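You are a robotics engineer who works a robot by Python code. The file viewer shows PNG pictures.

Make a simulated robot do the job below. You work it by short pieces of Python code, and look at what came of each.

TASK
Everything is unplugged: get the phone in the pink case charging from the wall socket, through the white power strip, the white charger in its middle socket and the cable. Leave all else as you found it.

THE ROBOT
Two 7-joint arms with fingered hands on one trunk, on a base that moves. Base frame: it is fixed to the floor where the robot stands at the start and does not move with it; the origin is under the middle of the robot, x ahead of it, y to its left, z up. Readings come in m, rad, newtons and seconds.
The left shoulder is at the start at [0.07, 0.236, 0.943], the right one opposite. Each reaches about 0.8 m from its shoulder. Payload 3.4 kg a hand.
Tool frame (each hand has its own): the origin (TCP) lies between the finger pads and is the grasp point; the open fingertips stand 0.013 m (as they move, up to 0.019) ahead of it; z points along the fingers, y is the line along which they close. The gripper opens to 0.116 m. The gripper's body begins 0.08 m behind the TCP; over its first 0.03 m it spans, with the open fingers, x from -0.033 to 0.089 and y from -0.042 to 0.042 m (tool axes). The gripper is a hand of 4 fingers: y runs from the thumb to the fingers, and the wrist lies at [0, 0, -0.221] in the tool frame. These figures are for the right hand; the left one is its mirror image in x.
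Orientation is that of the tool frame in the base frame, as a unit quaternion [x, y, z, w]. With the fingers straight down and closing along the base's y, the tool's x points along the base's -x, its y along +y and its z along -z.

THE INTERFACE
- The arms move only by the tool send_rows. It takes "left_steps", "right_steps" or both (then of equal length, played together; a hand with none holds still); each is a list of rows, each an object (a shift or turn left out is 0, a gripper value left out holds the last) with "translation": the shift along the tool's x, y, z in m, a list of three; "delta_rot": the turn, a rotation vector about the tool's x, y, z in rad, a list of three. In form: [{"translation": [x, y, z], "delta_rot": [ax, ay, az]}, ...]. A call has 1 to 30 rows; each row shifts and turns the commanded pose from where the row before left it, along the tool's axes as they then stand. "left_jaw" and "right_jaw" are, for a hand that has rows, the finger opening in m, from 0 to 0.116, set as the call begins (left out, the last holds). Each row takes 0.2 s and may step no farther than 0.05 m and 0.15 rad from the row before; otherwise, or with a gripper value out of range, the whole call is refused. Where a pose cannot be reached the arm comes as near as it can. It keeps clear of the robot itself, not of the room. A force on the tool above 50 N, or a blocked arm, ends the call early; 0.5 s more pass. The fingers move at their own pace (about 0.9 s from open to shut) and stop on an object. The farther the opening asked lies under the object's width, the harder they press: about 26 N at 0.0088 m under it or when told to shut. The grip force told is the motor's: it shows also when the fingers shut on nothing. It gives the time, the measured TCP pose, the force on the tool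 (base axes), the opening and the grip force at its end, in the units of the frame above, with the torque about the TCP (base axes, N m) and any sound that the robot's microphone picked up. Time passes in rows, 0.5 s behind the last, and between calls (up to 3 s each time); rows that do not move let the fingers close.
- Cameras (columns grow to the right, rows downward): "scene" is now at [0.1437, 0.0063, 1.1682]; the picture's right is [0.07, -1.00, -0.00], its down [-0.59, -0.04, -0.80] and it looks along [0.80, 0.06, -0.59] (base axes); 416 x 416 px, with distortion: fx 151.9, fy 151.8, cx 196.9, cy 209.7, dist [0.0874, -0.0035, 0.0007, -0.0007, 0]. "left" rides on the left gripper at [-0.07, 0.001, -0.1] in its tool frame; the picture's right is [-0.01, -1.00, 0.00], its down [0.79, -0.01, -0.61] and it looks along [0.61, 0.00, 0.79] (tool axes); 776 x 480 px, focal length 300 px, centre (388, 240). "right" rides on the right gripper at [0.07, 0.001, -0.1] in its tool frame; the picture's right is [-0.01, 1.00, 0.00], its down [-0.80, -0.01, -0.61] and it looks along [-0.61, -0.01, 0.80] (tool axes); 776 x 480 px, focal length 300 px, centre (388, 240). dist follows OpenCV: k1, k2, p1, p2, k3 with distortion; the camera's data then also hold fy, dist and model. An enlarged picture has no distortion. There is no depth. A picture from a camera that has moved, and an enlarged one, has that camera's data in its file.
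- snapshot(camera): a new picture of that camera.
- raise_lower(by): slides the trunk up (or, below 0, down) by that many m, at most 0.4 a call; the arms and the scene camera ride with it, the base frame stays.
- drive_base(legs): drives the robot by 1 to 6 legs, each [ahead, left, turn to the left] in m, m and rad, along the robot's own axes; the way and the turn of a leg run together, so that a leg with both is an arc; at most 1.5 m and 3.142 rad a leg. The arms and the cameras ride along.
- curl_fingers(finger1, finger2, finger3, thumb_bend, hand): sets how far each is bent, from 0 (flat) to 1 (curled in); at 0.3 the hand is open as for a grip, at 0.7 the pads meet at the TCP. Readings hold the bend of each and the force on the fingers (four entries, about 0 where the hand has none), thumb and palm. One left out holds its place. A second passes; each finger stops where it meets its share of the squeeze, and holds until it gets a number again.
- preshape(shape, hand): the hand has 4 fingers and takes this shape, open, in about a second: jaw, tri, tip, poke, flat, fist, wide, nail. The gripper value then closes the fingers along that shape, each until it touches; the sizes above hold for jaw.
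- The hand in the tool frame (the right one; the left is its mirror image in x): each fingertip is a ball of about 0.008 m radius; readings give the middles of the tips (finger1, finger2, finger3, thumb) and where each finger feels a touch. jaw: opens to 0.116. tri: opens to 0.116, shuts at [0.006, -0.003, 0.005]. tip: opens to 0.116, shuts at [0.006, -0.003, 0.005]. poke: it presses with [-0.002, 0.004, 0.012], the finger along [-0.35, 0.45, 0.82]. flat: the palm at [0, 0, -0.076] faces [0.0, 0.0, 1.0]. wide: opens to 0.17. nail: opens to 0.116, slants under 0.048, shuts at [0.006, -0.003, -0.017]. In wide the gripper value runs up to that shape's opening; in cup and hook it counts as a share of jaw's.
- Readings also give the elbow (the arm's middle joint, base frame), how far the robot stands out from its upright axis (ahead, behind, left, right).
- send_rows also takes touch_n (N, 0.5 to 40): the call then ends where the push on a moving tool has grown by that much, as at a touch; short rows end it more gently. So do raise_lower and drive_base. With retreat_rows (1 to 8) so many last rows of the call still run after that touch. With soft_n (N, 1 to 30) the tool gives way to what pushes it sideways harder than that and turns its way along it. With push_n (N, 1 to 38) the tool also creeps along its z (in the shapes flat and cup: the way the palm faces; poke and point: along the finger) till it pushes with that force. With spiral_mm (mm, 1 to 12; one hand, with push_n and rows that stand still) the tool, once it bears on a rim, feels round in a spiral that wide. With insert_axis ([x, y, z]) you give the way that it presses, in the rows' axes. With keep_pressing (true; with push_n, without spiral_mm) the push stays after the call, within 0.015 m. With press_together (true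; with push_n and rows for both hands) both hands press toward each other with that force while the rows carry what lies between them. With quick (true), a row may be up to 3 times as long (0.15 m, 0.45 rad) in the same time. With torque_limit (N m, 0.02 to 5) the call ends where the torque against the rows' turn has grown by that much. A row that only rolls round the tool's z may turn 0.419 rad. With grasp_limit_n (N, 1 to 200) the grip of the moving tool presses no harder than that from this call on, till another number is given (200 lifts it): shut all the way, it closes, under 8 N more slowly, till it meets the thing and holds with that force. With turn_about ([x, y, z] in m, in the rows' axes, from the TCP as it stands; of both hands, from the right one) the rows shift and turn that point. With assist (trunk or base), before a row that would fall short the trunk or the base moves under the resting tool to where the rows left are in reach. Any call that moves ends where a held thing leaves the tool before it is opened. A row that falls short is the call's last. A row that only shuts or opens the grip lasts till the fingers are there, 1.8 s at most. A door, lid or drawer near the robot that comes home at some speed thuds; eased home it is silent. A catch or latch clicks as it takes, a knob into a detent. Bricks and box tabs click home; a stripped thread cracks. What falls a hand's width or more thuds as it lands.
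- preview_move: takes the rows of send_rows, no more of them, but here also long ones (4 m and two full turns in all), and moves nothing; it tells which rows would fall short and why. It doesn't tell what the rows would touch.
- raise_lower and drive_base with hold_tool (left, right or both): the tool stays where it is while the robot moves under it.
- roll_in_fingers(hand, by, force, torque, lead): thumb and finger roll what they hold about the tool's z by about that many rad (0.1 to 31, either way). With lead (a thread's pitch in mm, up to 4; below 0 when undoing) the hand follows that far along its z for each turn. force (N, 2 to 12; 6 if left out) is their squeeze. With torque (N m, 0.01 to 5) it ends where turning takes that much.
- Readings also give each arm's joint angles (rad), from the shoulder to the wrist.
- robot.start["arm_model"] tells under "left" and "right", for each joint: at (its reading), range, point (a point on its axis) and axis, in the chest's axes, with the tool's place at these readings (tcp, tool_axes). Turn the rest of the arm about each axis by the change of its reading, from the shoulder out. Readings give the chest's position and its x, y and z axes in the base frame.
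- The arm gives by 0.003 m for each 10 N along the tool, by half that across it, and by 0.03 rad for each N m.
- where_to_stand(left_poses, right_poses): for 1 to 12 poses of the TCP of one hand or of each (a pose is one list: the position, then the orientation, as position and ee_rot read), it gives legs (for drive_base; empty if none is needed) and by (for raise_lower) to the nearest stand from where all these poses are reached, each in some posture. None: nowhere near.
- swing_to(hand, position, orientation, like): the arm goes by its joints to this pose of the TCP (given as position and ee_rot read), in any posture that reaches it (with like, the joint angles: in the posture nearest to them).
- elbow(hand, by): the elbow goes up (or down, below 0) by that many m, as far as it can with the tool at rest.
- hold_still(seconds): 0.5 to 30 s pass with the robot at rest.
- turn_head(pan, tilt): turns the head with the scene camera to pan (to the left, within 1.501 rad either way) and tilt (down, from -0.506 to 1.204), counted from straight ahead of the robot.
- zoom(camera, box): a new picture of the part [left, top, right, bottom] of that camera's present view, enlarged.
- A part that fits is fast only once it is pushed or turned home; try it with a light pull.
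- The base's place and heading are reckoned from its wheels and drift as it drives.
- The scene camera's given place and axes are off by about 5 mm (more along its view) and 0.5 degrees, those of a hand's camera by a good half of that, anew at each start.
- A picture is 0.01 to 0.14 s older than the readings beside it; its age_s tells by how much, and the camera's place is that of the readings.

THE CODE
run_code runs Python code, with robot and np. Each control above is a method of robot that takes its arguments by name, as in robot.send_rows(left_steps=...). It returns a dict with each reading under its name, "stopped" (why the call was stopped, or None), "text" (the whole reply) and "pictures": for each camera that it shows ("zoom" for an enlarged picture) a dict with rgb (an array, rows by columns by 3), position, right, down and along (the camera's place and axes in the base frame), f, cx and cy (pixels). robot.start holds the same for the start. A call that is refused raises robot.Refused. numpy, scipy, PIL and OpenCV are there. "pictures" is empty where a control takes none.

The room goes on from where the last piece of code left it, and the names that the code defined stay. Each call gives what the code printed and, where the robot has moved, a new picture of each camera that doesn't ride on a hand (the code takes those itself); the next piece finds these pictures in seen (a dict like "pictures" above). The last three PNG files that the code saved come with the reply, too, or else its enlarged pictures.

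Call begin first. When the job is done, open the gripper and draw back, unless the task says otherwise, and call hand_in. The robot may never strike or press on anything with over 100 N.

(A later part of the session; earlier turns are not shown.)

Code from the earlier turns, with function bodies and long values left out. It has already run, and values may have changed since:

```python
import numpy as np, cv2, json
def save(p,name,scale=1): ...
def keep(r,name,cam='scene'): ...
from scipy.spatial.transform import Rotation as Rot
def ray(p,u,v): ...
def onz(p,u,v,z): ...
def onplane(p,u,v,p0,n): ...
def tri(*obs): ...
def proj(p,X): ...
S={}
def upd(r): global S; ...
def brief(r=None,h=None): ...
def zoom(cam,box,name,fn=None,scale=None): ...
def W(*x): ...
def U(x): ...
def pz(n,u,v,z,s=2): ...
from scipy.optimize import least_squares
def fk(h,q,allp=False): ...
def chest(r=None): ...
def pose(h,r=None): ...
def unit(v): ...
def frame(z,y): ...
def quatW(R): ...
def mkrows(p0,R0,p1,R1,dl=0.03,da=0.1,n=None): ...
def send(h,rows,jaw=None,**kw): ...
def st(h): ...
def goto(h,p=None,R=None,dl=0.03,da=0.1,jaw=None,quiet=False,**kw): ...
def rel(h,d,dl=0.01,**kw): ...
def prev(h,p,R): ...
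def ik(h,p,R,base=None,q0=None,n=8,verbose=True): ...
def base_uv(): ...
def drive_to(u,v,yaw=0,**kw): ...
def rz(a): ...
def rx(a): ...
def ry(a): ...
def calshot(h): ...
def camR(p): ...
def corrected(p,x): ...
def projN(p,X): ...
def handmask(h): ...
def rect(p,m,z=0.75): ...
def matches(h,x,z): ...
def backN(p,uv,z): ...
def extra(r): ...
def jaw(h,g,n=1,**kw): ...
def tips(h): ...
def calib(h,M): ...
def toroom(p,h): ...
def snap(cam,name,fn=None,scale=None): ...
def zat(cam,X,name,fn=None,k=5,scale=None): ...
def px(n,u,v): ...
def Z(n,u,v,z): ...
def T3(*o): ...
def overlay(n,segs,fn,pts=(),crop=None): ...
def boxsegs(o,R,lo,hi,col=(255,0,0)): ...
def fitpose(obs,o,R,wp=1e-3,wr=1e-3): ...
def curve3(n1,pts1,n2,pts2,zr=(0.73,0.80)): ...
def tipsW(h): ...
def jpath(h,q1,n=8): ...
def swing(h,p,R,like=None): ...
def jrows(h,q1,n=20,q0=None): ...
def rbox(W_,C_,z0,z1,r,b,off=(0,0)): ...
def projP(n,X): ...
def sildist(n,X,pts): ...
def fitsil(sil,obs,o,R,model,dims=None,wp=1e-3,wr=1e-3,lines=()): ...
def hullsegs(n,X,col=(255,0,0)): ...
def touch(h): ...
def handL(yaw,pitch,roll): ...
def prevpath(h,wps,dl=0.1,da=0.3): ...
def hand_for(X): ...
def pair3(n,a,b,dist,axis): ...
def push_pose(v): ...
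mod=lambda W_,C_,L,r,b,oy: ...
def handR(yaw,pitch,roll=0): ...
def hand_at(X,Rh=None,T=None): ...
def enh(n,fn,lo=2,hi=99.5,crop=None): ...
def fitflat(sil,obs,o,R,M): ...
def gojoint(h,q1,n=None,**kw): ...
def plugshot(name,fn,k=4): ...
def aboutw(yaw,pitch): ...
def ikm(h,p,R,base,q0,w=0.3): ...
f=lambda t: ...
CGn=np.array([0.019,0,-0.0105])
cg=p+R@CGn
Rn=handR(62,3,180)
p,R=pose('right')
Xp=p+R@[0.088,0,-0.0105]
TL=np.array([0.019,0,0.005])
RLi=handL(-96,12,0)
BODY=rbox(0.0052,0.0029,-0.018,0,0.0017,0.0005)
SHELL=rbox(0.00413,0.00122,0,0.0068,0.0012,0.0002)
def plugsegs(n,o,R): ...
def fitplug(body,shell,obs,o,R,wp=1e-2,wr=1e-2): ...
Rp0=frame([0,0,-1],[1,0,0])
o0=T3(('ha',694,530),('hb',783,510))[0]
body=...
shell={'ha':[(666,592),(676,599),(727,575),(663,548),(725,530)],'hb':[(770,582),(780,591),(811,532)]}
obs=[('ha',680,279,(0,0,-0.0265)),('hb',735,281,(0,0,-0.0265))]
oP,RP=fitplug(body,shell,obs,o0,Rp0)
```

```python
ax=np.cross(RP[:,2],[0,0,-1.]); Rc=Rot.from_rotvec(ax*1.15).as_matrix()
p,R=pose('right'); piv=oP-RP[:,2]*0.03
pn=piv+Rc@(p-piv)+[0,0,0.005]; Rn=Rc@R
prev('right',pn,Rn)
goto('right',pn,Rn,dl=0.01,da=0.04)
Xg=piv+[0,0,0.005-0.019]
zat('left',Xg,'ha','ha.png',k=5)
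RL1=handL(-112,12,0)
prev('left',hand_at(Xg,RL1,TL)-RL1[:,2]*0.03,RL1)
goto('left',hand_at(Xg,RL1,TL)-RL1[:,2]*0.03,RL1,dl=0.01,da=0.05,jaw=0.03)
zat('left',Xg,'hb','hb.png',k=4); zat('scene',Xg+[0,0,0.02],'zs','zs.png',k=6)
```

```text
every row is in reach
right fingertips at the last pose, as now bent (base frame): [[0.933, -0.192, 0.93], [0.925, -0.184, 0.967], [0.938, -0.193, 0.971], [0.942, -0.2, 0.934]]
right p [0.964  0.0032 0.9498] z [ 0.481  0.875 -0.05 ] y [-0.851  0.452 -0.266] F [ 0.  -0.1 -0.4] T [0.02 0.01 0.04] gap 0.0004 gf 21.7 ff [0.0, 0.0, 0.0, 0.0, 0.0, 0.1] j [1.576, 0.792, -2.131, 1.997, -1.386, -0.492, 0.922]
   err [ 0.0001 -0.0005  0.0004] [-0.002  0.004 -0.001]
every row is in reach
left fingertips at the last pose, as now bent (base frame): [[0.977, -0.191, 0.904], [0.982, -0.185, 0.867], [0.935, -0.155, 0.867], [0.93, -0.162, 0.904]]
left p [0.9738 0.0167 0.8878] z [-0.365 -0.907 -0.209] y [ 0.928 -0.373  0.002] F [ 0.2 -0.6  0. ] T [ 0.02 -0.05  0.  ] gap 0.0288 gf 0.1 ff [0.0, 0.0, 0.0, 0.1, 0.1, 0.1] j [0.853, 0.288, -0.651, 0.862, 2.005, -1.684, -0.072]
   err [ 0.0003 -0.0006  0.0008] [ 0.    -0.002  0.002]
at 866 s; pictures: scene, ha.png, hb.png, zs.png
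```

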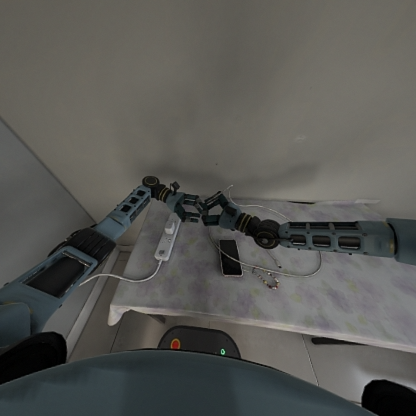

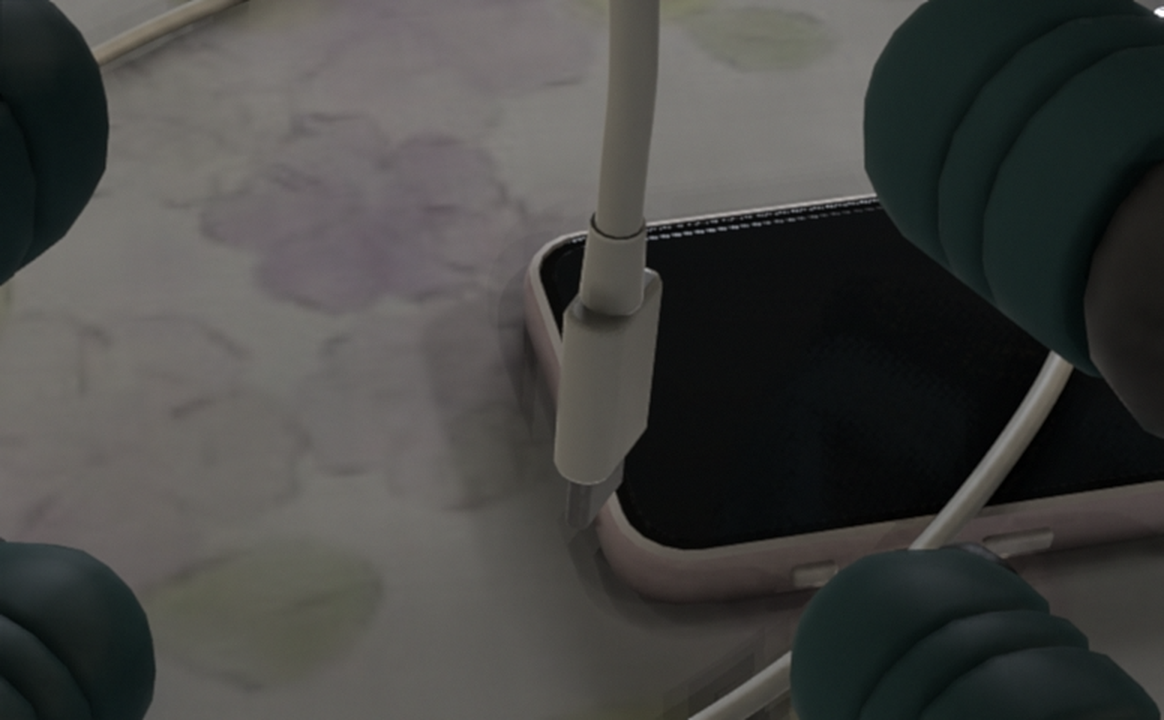

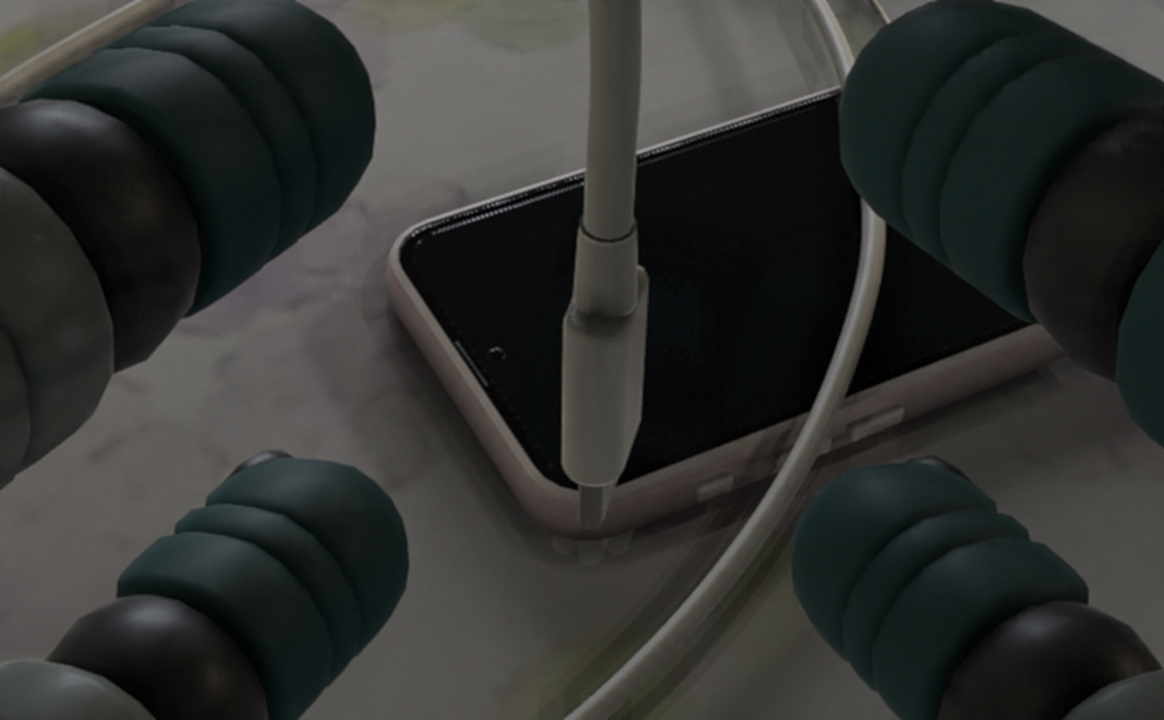

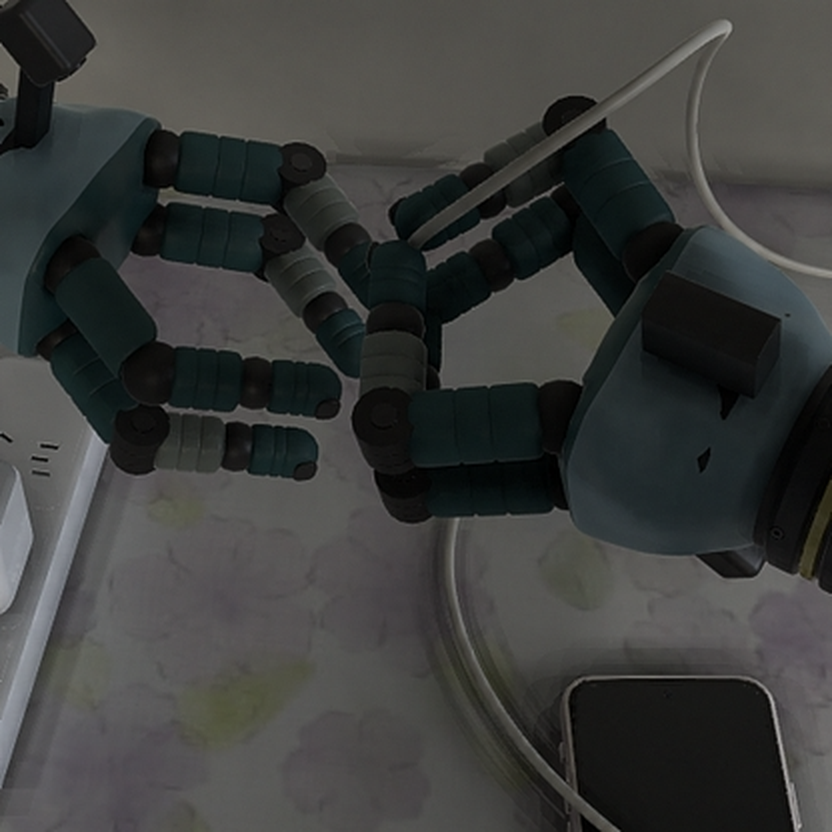

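```python
o0=T3(('ha',600,455),('hb',602,455))[0]
body={'ha':[(563,320),(554,455),(661,282),(646,425),(582,484),(650,268)],'hb':[(562,325),(560,455),(648,280),(641,415),(592,485),(640,265)]}
shell={'ha':[(567,490),(566,522),(577,531),(622,478)],'hb':[(580,490),(581,520),(592,528),(614,490)]}
obs=[('ha',619,223,(0,0,-0.0265)),('hb',609,225,(0,0,-0.0265))]
oP,RP=fitplug(body,shell,obs,o0,frame([0,0,-1],[0.88,-0.45,0])); print(oP,RP)
p,R=pose('left'); print('in tool',R.T@(oP-p),'\n',R.T@RP); print(np.degrees(np.arctan2(-RP[1,0],-RP[0,0])))
overlay('hb',plugsegs('hb',oP,RP),'o2.png')
```

```text
res [-0.9 -3.1  1.   0.3 -0.5  7.   1.1  2.2 -0.3 -1.3  3.   5.1  0.2 -0.5
  2.4  1.7  0.8  1.   3.2 -1.7  2.2 -1.9 -0.1 -3.4]
sd mm [0.14 0.4  0.46] deg [0.3 0.6 1.1]
[ 0.9598 -0.0116  0.8483] [[ 0.6178  0.786   0.0214]
 [ 0.7842 -0.6179  0.0566]
 [ 0.0578 -0.0182 -0.9982]]
in tool [ 0.032  -0.0025  0.039 ] 
 [[ 0.1441 -0.0392  0.9888]
 [ 0.2808  0.9598 -0.0028]
 [-0.9489  0.278   0.1494]]
-128.2343983982032
at 866 s; pictures: o2.png
```

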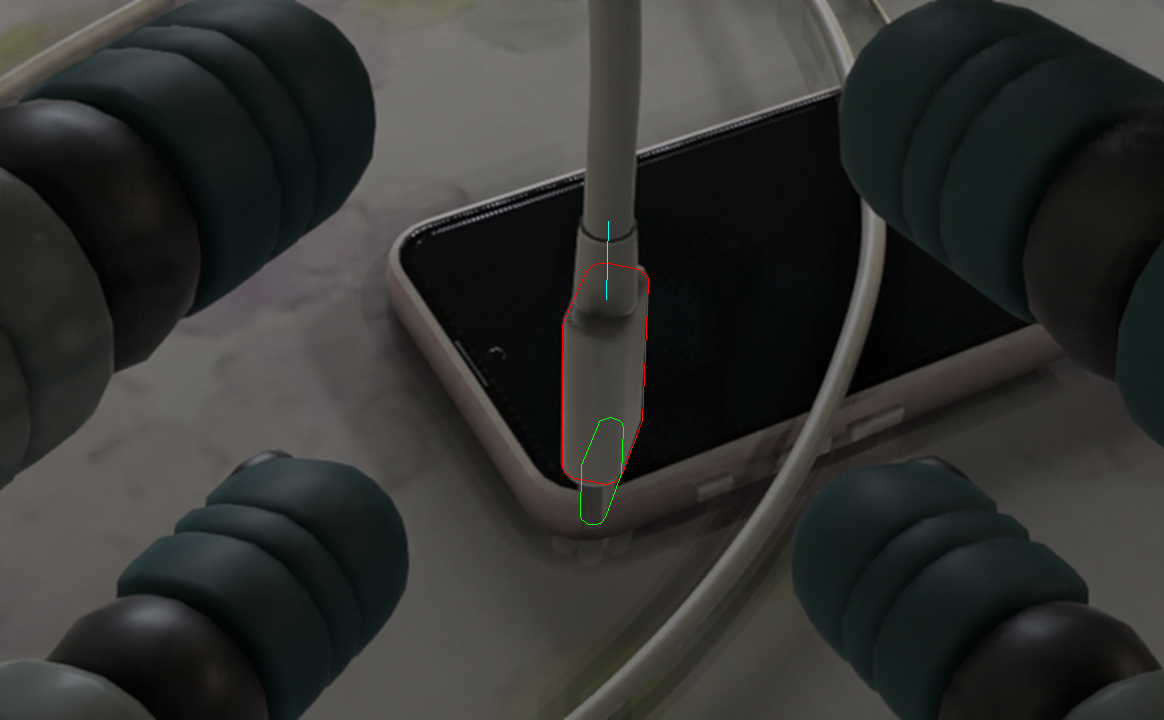

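```python
b=base_uv(); drive_to(b[0]+0.03,b[1],-0.22,hold_tool='both'); st('left'); st('right')
RL1=handL(-125,12,0)
Xg=oP-RP[:,2]*0.0105
prev('left',hand_at(Xg,RL1,TL)-RL1[:,2]*0.02,RL1)
zat('left',Xg,'ha','ha.png',k=4)
goto('left',hand_at(Xg,RL1,TL)-RL1[:,2]*0.02,RL1,dl=0.01,da=0.05,jaw=0.024)
zat('left',Xg,'hb','hb.png',k=4)
```

```text
base [ 0.4988 -0.0191 -0.217   1.1237]
left p [0.9732 0.0174 0.8885] z [-0.364 -0.906 -0.214] y [ 0.928 -0.373 -0.002] F [-0.2 -1.1  0.2] T [ 0.01 -0.04 -0.01] gap 0.0288 gf 0.0 ff [0.1, 0.1, 0.0, 0.0, 0.0, 0.0] j [0.456, 0.71, -0.45, 1.435, 2.152, -1.506, 0.061]
right p [0.9639 0.0043 0.9503] z [ 0.48   0.876 -0.049] y [-0.85   0.451 -0.273] F [ 0.3 -0.5 -0.5] T [ 0.    0.   -0.01] gap 0.0004 gf 22.3 ff [0.0, 0.1, 0.1, 0.0, 0.1, 0.0] j [1.553, 0.517, -2.077, 1.904, -1.412, -0.457, 0.977]
every row is in reach
left fingertips at the last pose, as now bent (base frame): [[0.964, -0.204, 0.899], [0.97, -0.198, 0.862], [0.938, -0.165, 0.862], [0.932, -0.171, 0.899]]
left p [0.9724 0.0059 0.8817] z [-0.563 -0.801 -0.204] y [ 0.818 -0.575  0.001] F [ 0.6 -0.3 -0.4] T [0.   0.03 0.01] gap 0.0247 gf 0.0 ff [0.0, 0.0, 0.1, 0.0, 0.1, 0.0] j [0.656, 0.564, -0.564, 1.166, 2.112, -1.754, -0.04]
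   err [ 0.001   0.0012 -0.0009] [-0.003  0.002 -0.002]
at 871 s; pictures: scene, ha.png, hb.png
```

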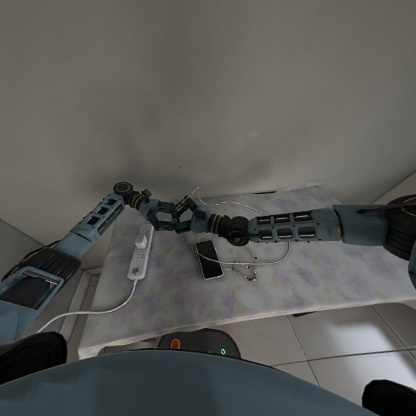

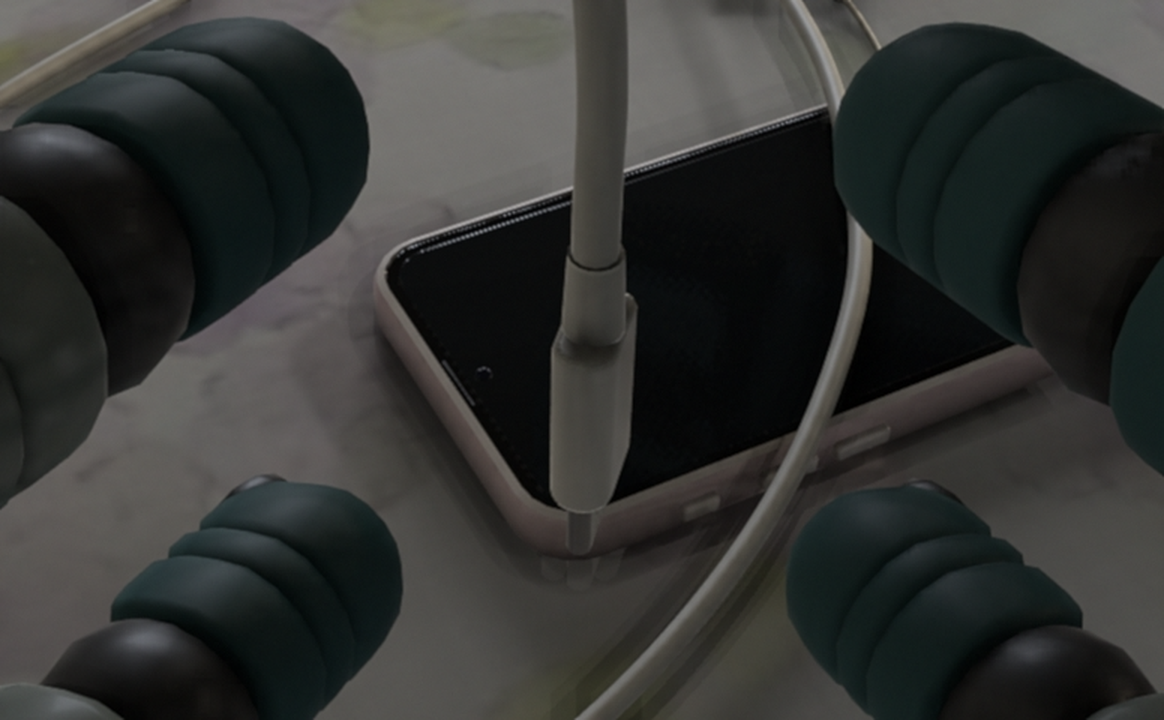

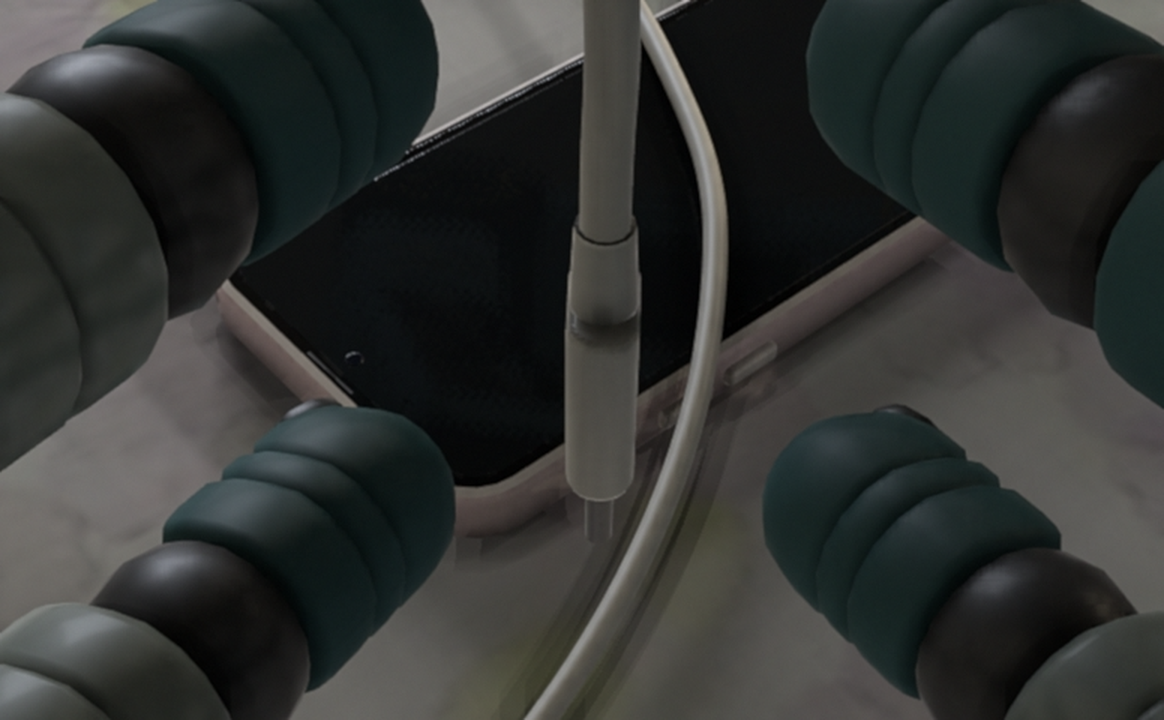

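```python
p0L,R0L=pose('left')
goto('left',p0L+[0,0,-0.03]-R0L[:,2]*0.005,R0L,dl=0.01)
zat('left',Xg,'hc','hc.png',k=4)
print(T3(('ha',596,253),('hb',606,227)))
```

```text
left p [0.9742 0.0092 0.8539] z [-0.561 -0.802 -0.205] y [ 0.819 -0.574  0.003] F [ 1.  -0.3  0.7] T [0.03 0.02 0.01] gap 0.0247 gf 0.1 ff [0.0, 0.0, 0.0, 0.1, 0.1, 0.0] j [0.658, 0.531, -0.581, 1.058, 2.077, -1.775, -0.133]
   err [-0.001  -0.0007  0.0012] [-0.    -0.002  0.002]
(array([ 0.9602, -0.0088,  0.8759]), [0.0008, 0.0008])
at 872 s; pictures: scene, hc.png
```

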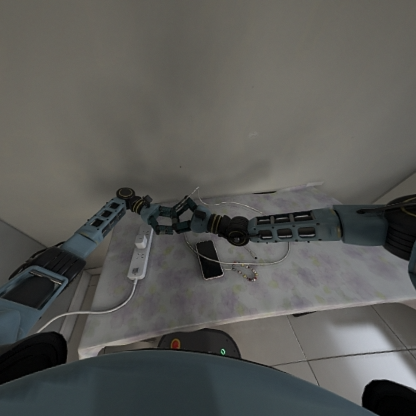

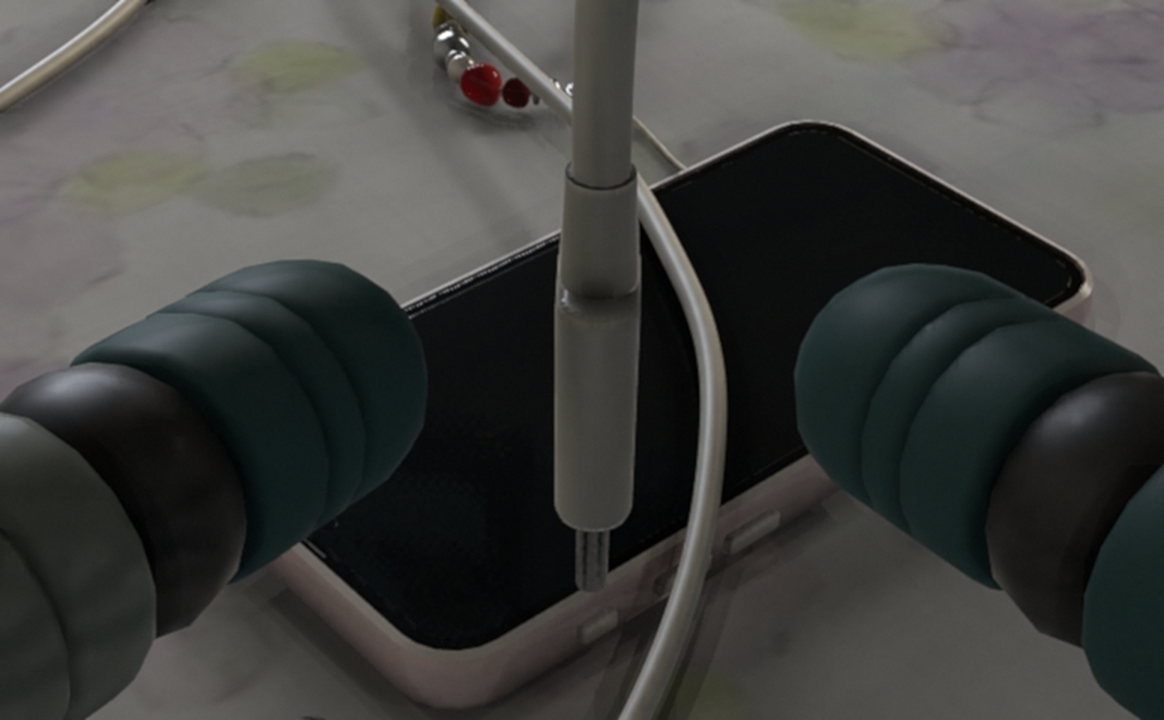

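```python
body={'ha':[(552,355),(550,485),(636,310),(630,445),(581,513)],'hb':[(566,340),(566,470),(640,330),(635,470),(600,499)],'hc':[(556,310),(555,500),(640,300),(633,500),(594,530)]}
shell={'ha':[(569,520),(568,548),(579,555)],'hb':[(585,510),(585,535),(598,543),(613,535)],'hc':[(576,540),(576,582),(591,591),(607,582)]}
obs=[('ha',596,253,(0,0,-0.0265)),('hb',606,227,(0,0,-0.0265)),('hc',602,172,(0,0,-0.0265))]
oA,RA=fitplug(body,shell,obs,oP,RP); print(oA,RA)
for n in ['hb','hc']:
    o_,R_=fitplug({n:body[n]},{n:shell[n]},[x for x in obs if x[0]==n],oA,RA,wp=0.05,wr=1.0); print(n,o_)
o_,R_=fitplug({k:body[k] for k in ['hb','hc']},{k:shell[k] for k in ['hb','hc']},obs[1:],oA,RA); print(o_,R_)
print('tool',R0L.T@RA, R0L.T@(oA-p0L),R0L.T@(o_-p0L))
p,R=pose('right'); print('cage',p+R@CGn)
overlay('hc',plugsegs('hc',oA,RA),'o2.png')
```

```text
res [ -1.1  -1.   -2.1   2.   11.2  -2.7  -3.2   2.3   2.9 -12.8   1.8   1.6
  -3.2  -1.6  -3.1  -2.1   8.1  12.   -2.3  -2.5 -11.1   2.5   3.    2.5
  -2.1  -2.7   2.9 -12.7  -3.1   8.1   2.    2.4]
sd mm [0.15 0.21 0.27] deg [0.2 0.4 1. ]
[ 0.9603 -0.0087  0.8488] [[ 0.6193  0.7849  0.0184]
 [ 0.7842 -0.6195  0.0341]
 [ 0.0382 -0.0067 -0.9992]]
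res [ 0.   0.2  0.   1.  -1.2  0.7  1.   0.2  0.9  0.1 -0.3]
sd mm [1.11 1.44 2.29] deg [0.3 1.5 1.4]
hb [ 0.9588 -0.0103  0.8477]
res [-0.2 -0.4 -0.5  0.9 -0.4  0.7  0.5  0.2  0.2  0.  -0. ]
sd mm [0.51 0.71 0.83] deg [0.3 1.3 1.8]
hc [ 0.9602 -0.0093  0.8486]
res [-2.7 -2.3  2.6  3.7 -2.3  2.5  2.5 -2.8 -0.7  2.  -1.9 -2.  -2.2  3.
  3.3  3.5  2.3 -1.3 -2.7 -2.1  2.1  2.1]
sd mm [0.28 0.35 0.47] deg [0.2 0.7 1.3]
[ 0.9587 -0.0108  0.8468] [[ 0.6272  0.7781  0.0351]
 [ 0.776  -0.6281  0.0577]
 [ 0.0669 -0.009  -0.9977]]
tool [[ 0.1667 -0.0043  0.986 ]
 [ 0.0558  0.9984 -0.0051]
 [-0.9844  0.0559  0.1667]] [ 0.0283 -0.0015  0.0252] [ 0.0297 -0.0016  0.0282]
cage [ 0.9629 -0.0079  0.9321]
at 872 s; pictures: o2.png
```

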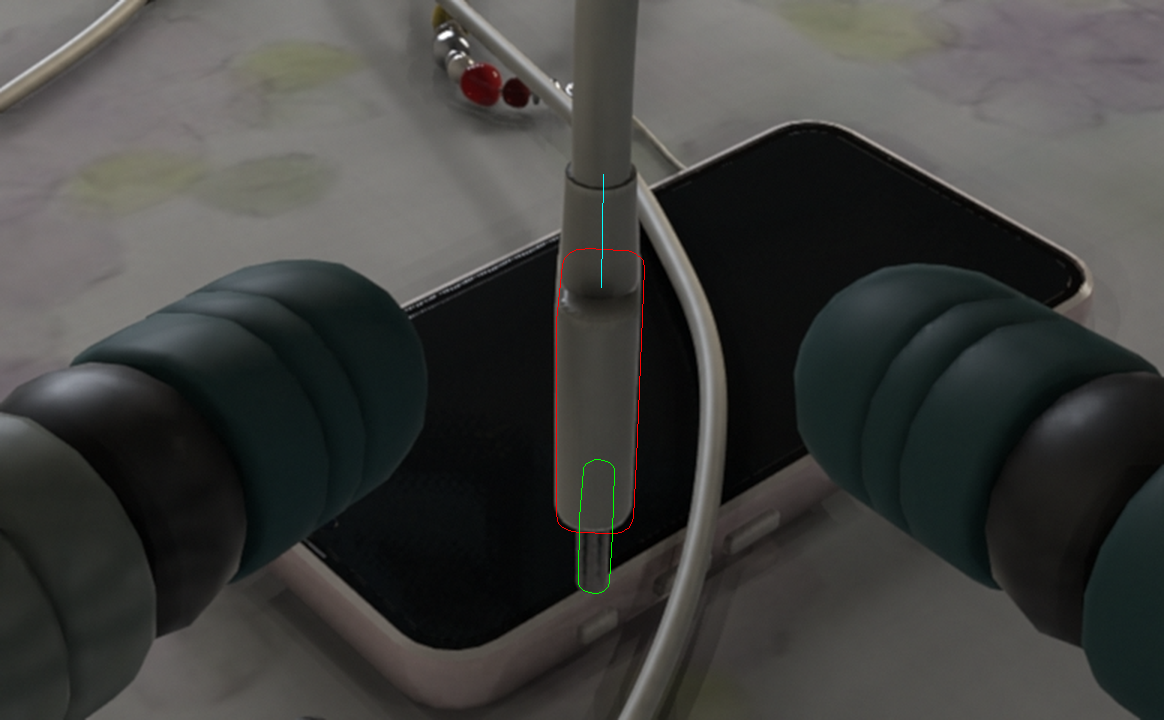

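```python
oE=np.array([0.9595,-0.0098,0.8478]); zE=unit([0.025,0.045,-1]); Xg=oE-zE*0.0105
RL1=handL(-127,12,0)
goto('left',hand_at(Xg,RL1,TL)-RL1[:,2]*0.022,RL1,dl=0.01,quiet=True)
goto('left',hand_at(Xg,RL1,TL),RL1,dl=0.006,jaw=0.016)
print(S['left_fingertips']); tl=tipsW('left'); print(np.round(tl,4),(tl[1]+tl[2])/2-Xg)
zat('left',Xg,'hd','hd.png',k=5)
overlay('hd',plugsegs('hd',oE,RA),'o2.png',pts=[list(t)+[0.008] for t in tl]+[Xg])
```

```text
left p [ 0.9596 -0.0103  0.8781] z [-0.592 -0.78  -0.205] y [ 0.797 -0.604 -0.   ] F [-0.2 -0.4 -0.5] T [-0.02 -0.    0.02] gap 0.0155 gf 0.1 ff [0.0, 0.0, 0.0, 0.0, 0.1, 0.1] j [0.646, 0.529, -0.572, 1.187, 2.087, -1.751, -0.031]
   err [-0.0002 -0.0008  0.0002] [-0.002  0.002 -0.003]
[[-0.019, 0.015, 0.0038], [0.0195, 0.0156, 0.0052], [0.0185, -0.0154, 0.0039], [-0.0189, -0.0152, 0.0054]]
[[ 0.9669 -0.0254  0.8959]
 [ 0.9714 -0.0206  0.8579]
 [ 0.9473 -0.001   0.8592]
 [ 0.942  -0.0084  0.8955]] [ 0.0001 -0.0005  0.0003]
at 875 s; pictures: scene, hd.png, o2.png
```

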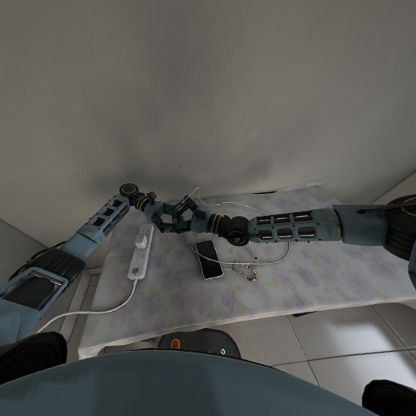

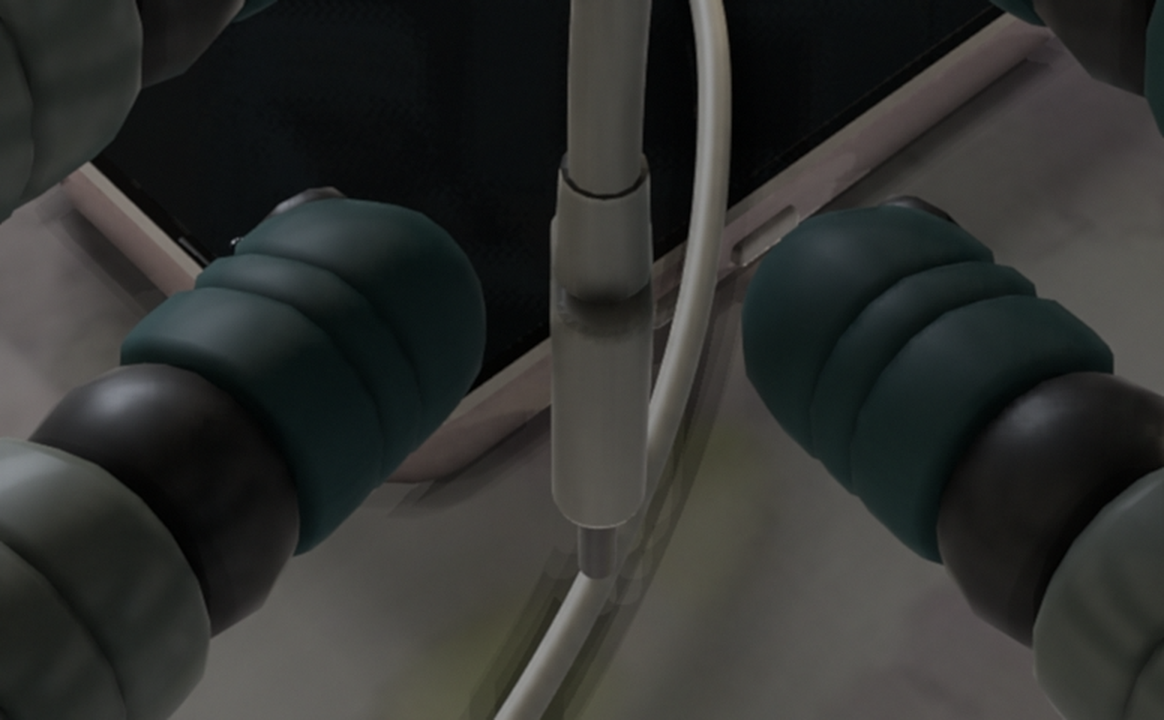

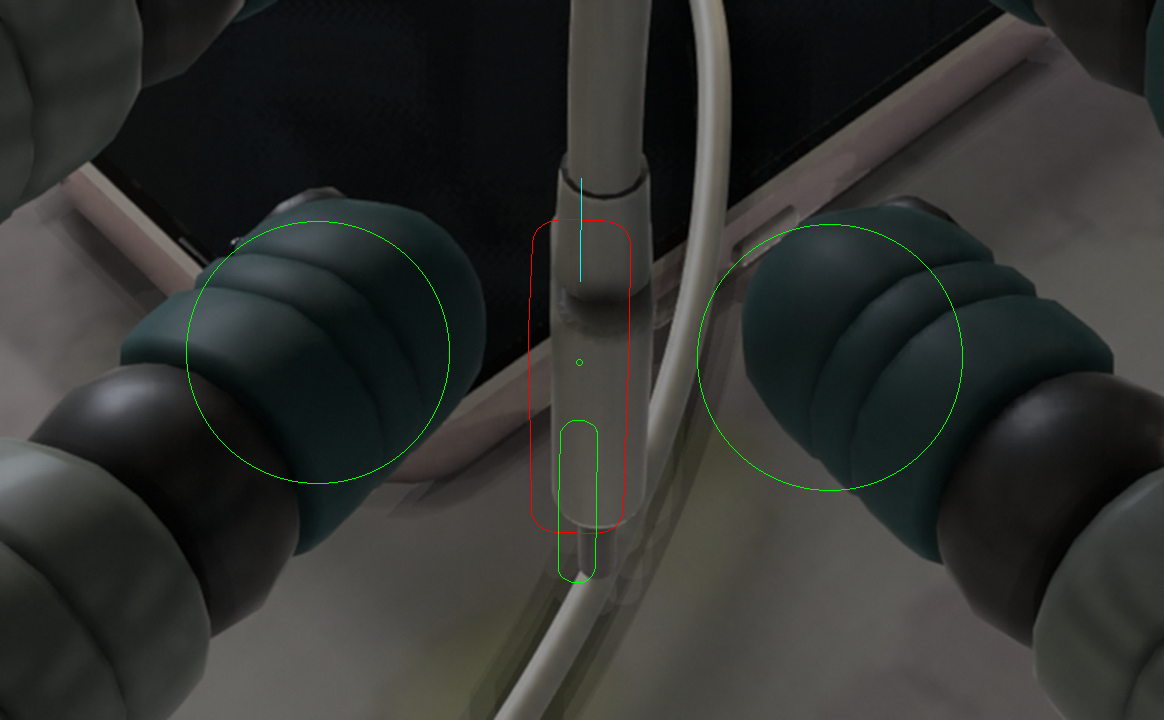

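```python
send('left',[{'translation':[0.0003,0.0005,-0.0011]},{}])
r=jaw('left',0.0,8,grasp_limit_n=8); st('left'); touch('left'); print(S['left_fingertips'])
p,R=pose('left')
zat('left',p+R@TL,'he','he.png',k=5)
r=jaw('left',0.0,5,grasp_limit_n=20); st('left'); touch('left'); print(S['left_fingertips'])
zat('left',p+R@TL,'hf','hf.png',k=5)
snap('left','l','l.png')
```

```text
left p [ 0.9609 -0.0099  0.8782] z [-0.592 -0.78  -0.205] y [ 0.797 -0.604 -0.   ] F [-0.5 -0.5 -0.9] T [-0.02 -0.    0.  ] gap 0.001 gf 7.8 ff [0.1, 6.9, 6.7, 0.0, 0.0, 0.0] j [0.651, 0.529, -0.572, 1.18, 2.087, -1.756, -0.033]
['left_touch: [-, [0.019, 0.0027, 0.0032], [0.0191, -0.0041, 0.0035], -]']
[[-0.0184, 0.0062, 0.0042], [0.0191, 0.0071, 0.0048], [0.0192, -0.0097, 0.0035], [-0.0188, -0.0061, 0.004]]
left p [ 0.9609 -0.0099  0.8782] z [-0.592 -0.78  -0.205] y [ 0.797 -0.604 -0.   ] F [-0.3  0.4 -0.3] T [-0.04  0.02  0.  ] gap 0.0002 gf 19.9 ff [0.0, 17.0, 16.7, 0.1, 0.0, 0.0] j [0.651, 0.529, -0.572, 1.18, 2.087, -1.756, -0.033]
['left_touch: [-, [0.0189, 0.0019, 0.0034], [0.0196, -0.0037, 0.0028], -]']
[[-0.0184, 0.0062, 0.0042], [0.0191, 0.0071, 0.0048], [0.0183, -0.007, 0.0037], [-0.0191, -0.0037, 0.0024]]
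at 878 s; pictures: scene, he.png, hf.png, l.png
```

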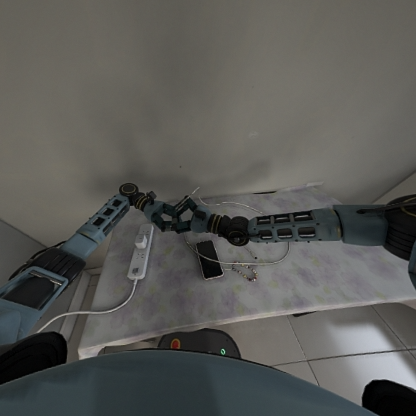

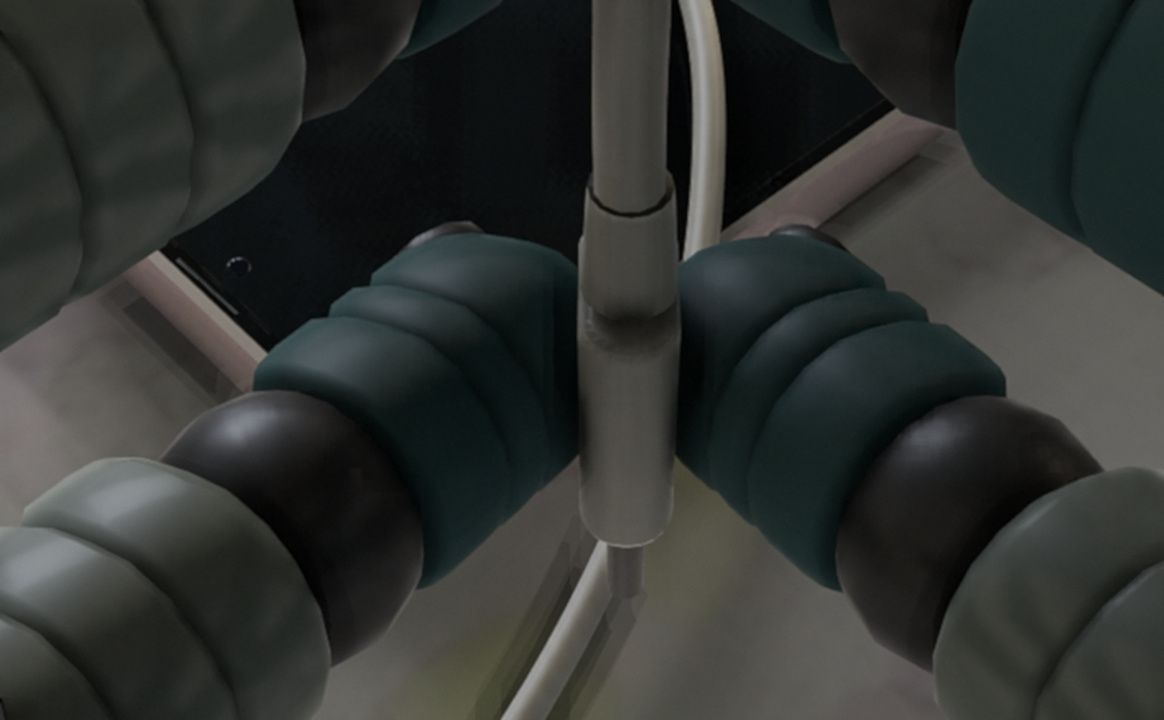

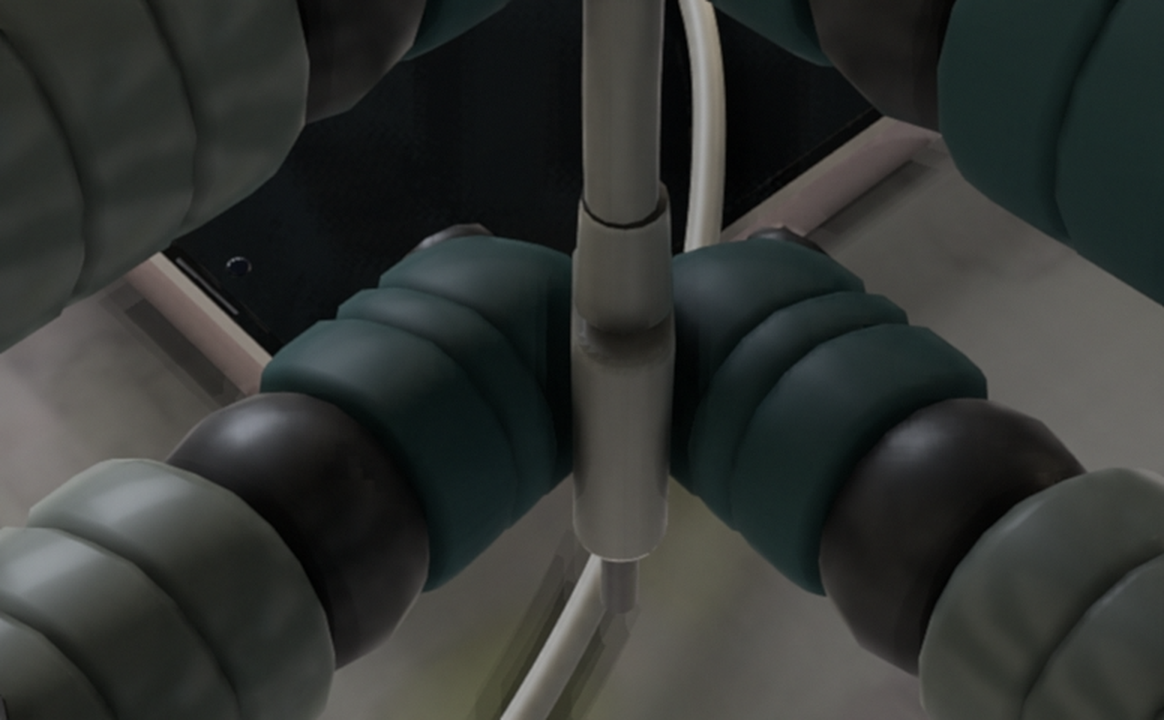

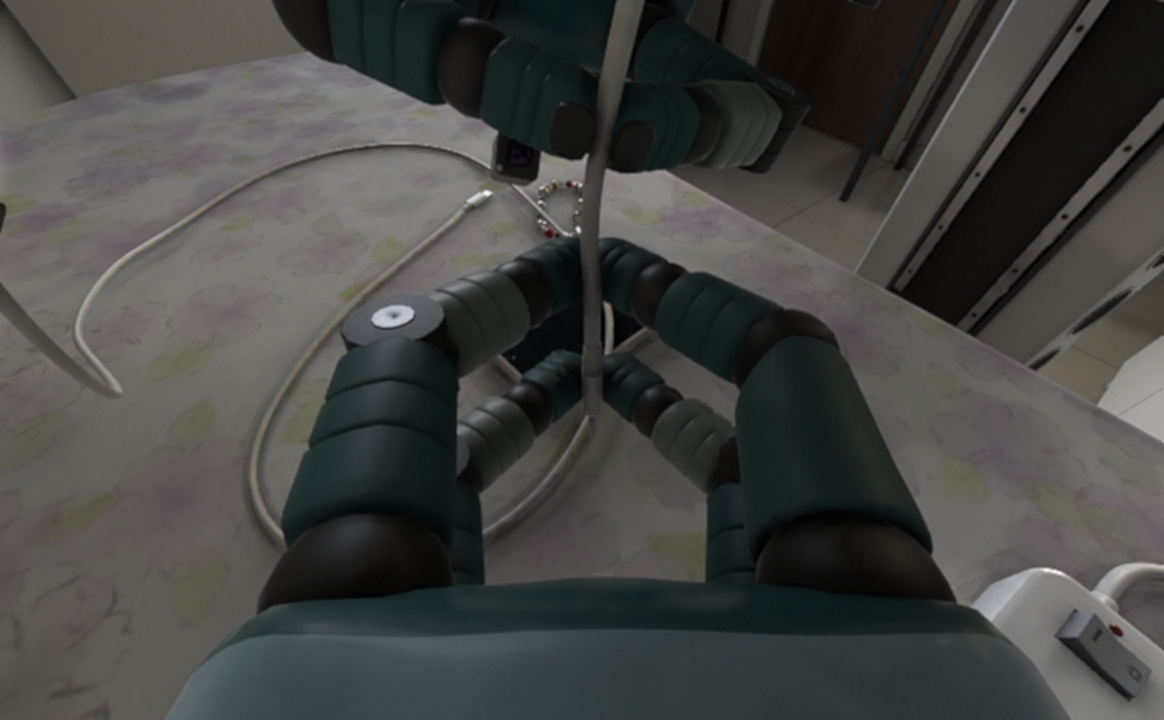

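```python
jaw('right',0.035,6)
p,R=pose('right')
goto('right',p-R[:,2]*0.07,R,dl=0.01); touch('left')
def lshot(name,fn,k=5,off=(0,0,0)):
    p,R=pose('left'); return zat('left',p+R@(TL+np.array(off)),name,fn,k=k)
lshot('he','he.png'); snap('left','l','l.png'); snap('scene','s','s.png')
```

```text
right p [ 0.9297 -0.0564  0.9538] z [ 0.483  0.875 -0.048] y [-0.849  0.453 -0.273] F [ 0.3  1.1 -1.4] T [0.02 0.04 0.  ] gap 0.0348 gf 0.1 ff [0.0, 0.0, 0.0, 0.0, 0.0, 0.0] j [1.611, 0.763, -2.161, 2.079, -1.628, -0.463, 1.107]
   err [-0.0004  0.0002  0.0006] [0. 0. 0.]
['left_touch: [-, [0.0185, 0.0021, 0.0037], [0.019, -0.004, 0.0032], -]']
at 883 s; pictures: scene, he.png, l.png, s.png
```

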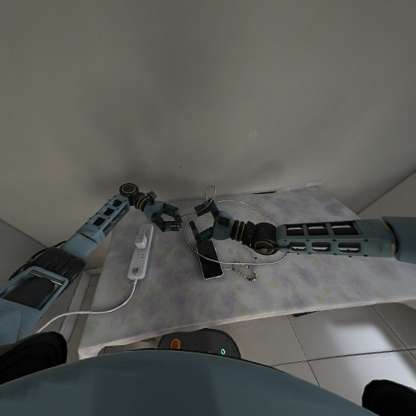

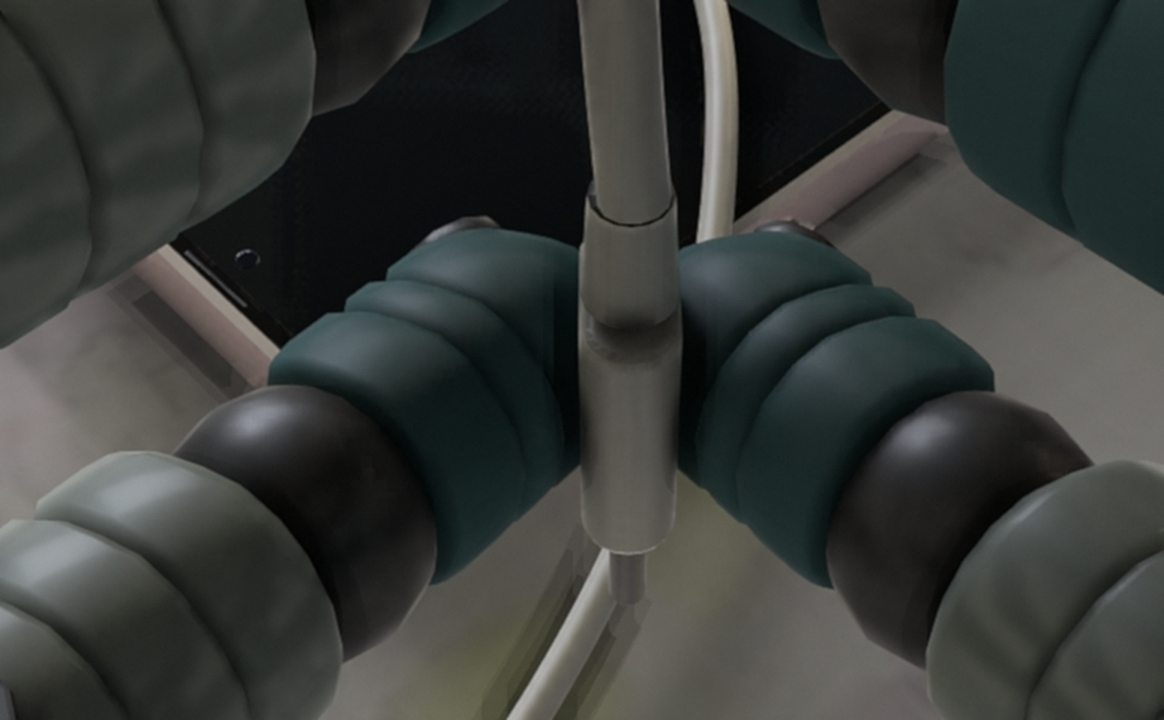

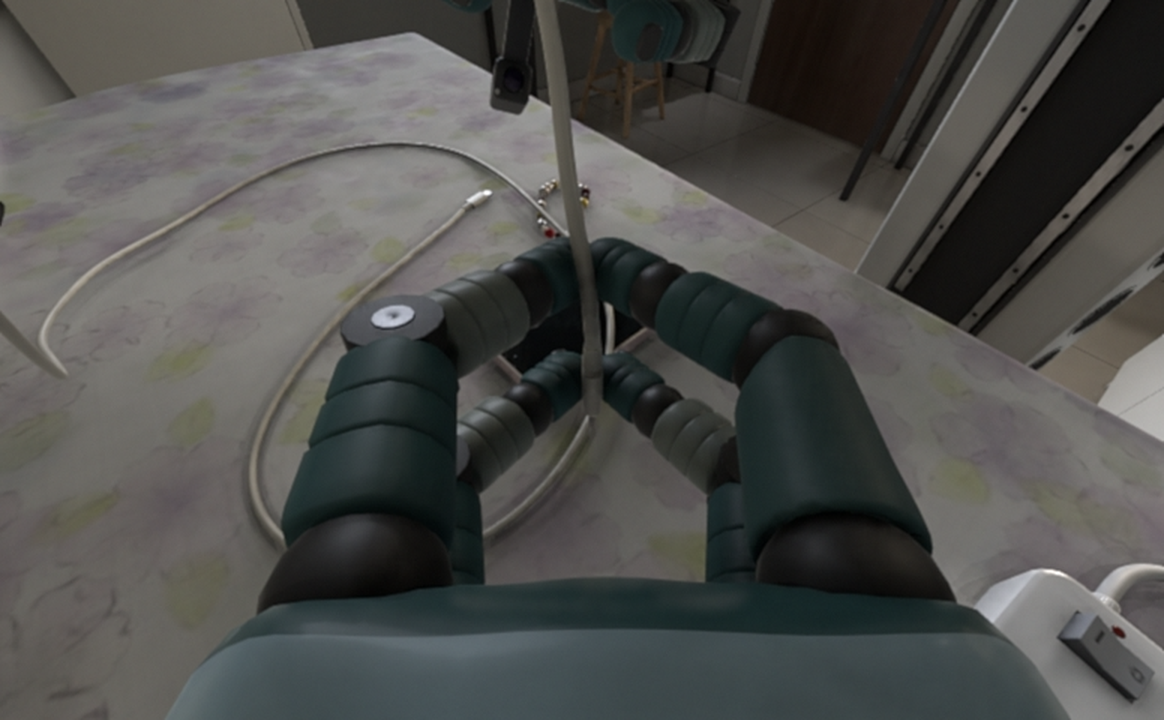

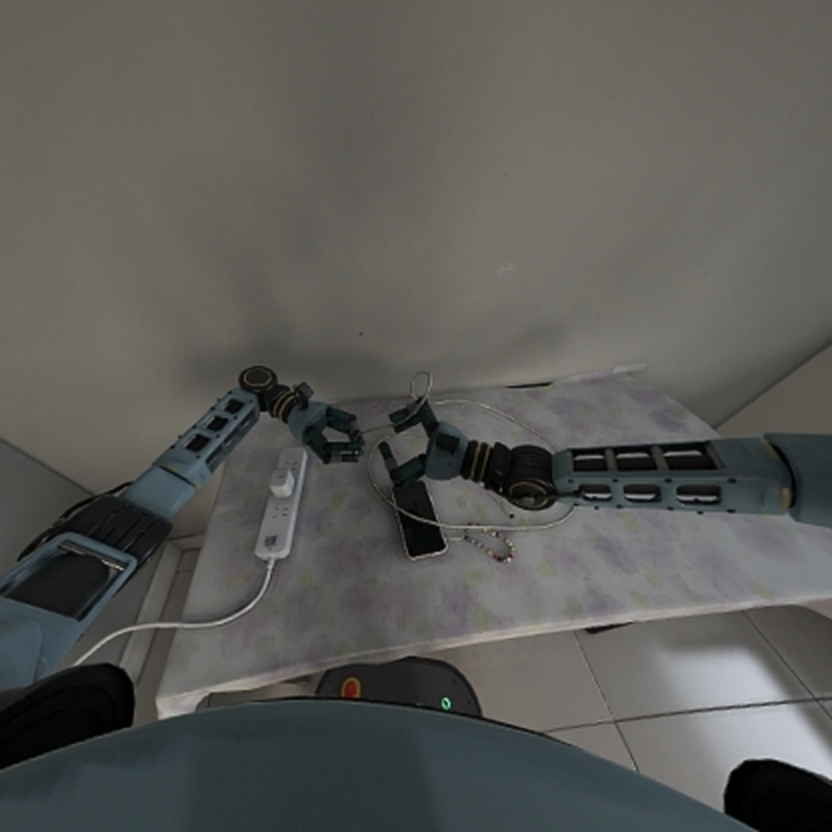

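```python
goto('right',np.array([0.85,-0.11,0.95]),handR(65,3,180),dl=0.015,da=0.06)
RLi=handL(-96,12,0)
goto('left',hand_at([0.96,0.115,0.875],RLi,TL),RLi,dl=0.01,da=0.04); touch('left')
lshot('he','he.png',k=4); snap('left','l','l.png'); snap('scene','s','s.png')
```

```text
right p [ 0.8487 -0.1092  0.9509] z [ 0.415  0.909 -0.052] y [-0.91   0.415 -0.   ] F [1.1 2.4 0.2] T [ 0.02 -0.01  0.08] gap 0.0345 gf 0.1 ff [0.1, 0.0, 0.0, 0.0, 0.1, 0.0] j [1.642, 1.115, -2.274, 2.292, -2.199, -0.443, 1.742]
   err [-0.0013  0.0008  0.0009] [-0.     0.     0.008]
left p [0.9599 0.1163 0.8942] z [-0.103 -0.973 -0.207] y [ 0.994 -0.106  0.006] F [-1.8 -0.9 -0.3] T [ 0.07 -0.01  0.02] gap 0.0002 gf 19.9 ff [0.0, 17.0, 16.6, 0.1, 0.0, 0.0] j [-0.051, 0.991, -0.082, 1.674, 2.351, -1.316, -0.019]
   err [-0.0002  0.0004 -0.0004] [-0.001 -0.006 -0.002]
['left_touch: [-, [0.0189, 0.0023, 0.0029], [0.0189, -0.0031, 0.0017], -]']
at 888 s; pictures: scene, he.png, l.png, s.png
```

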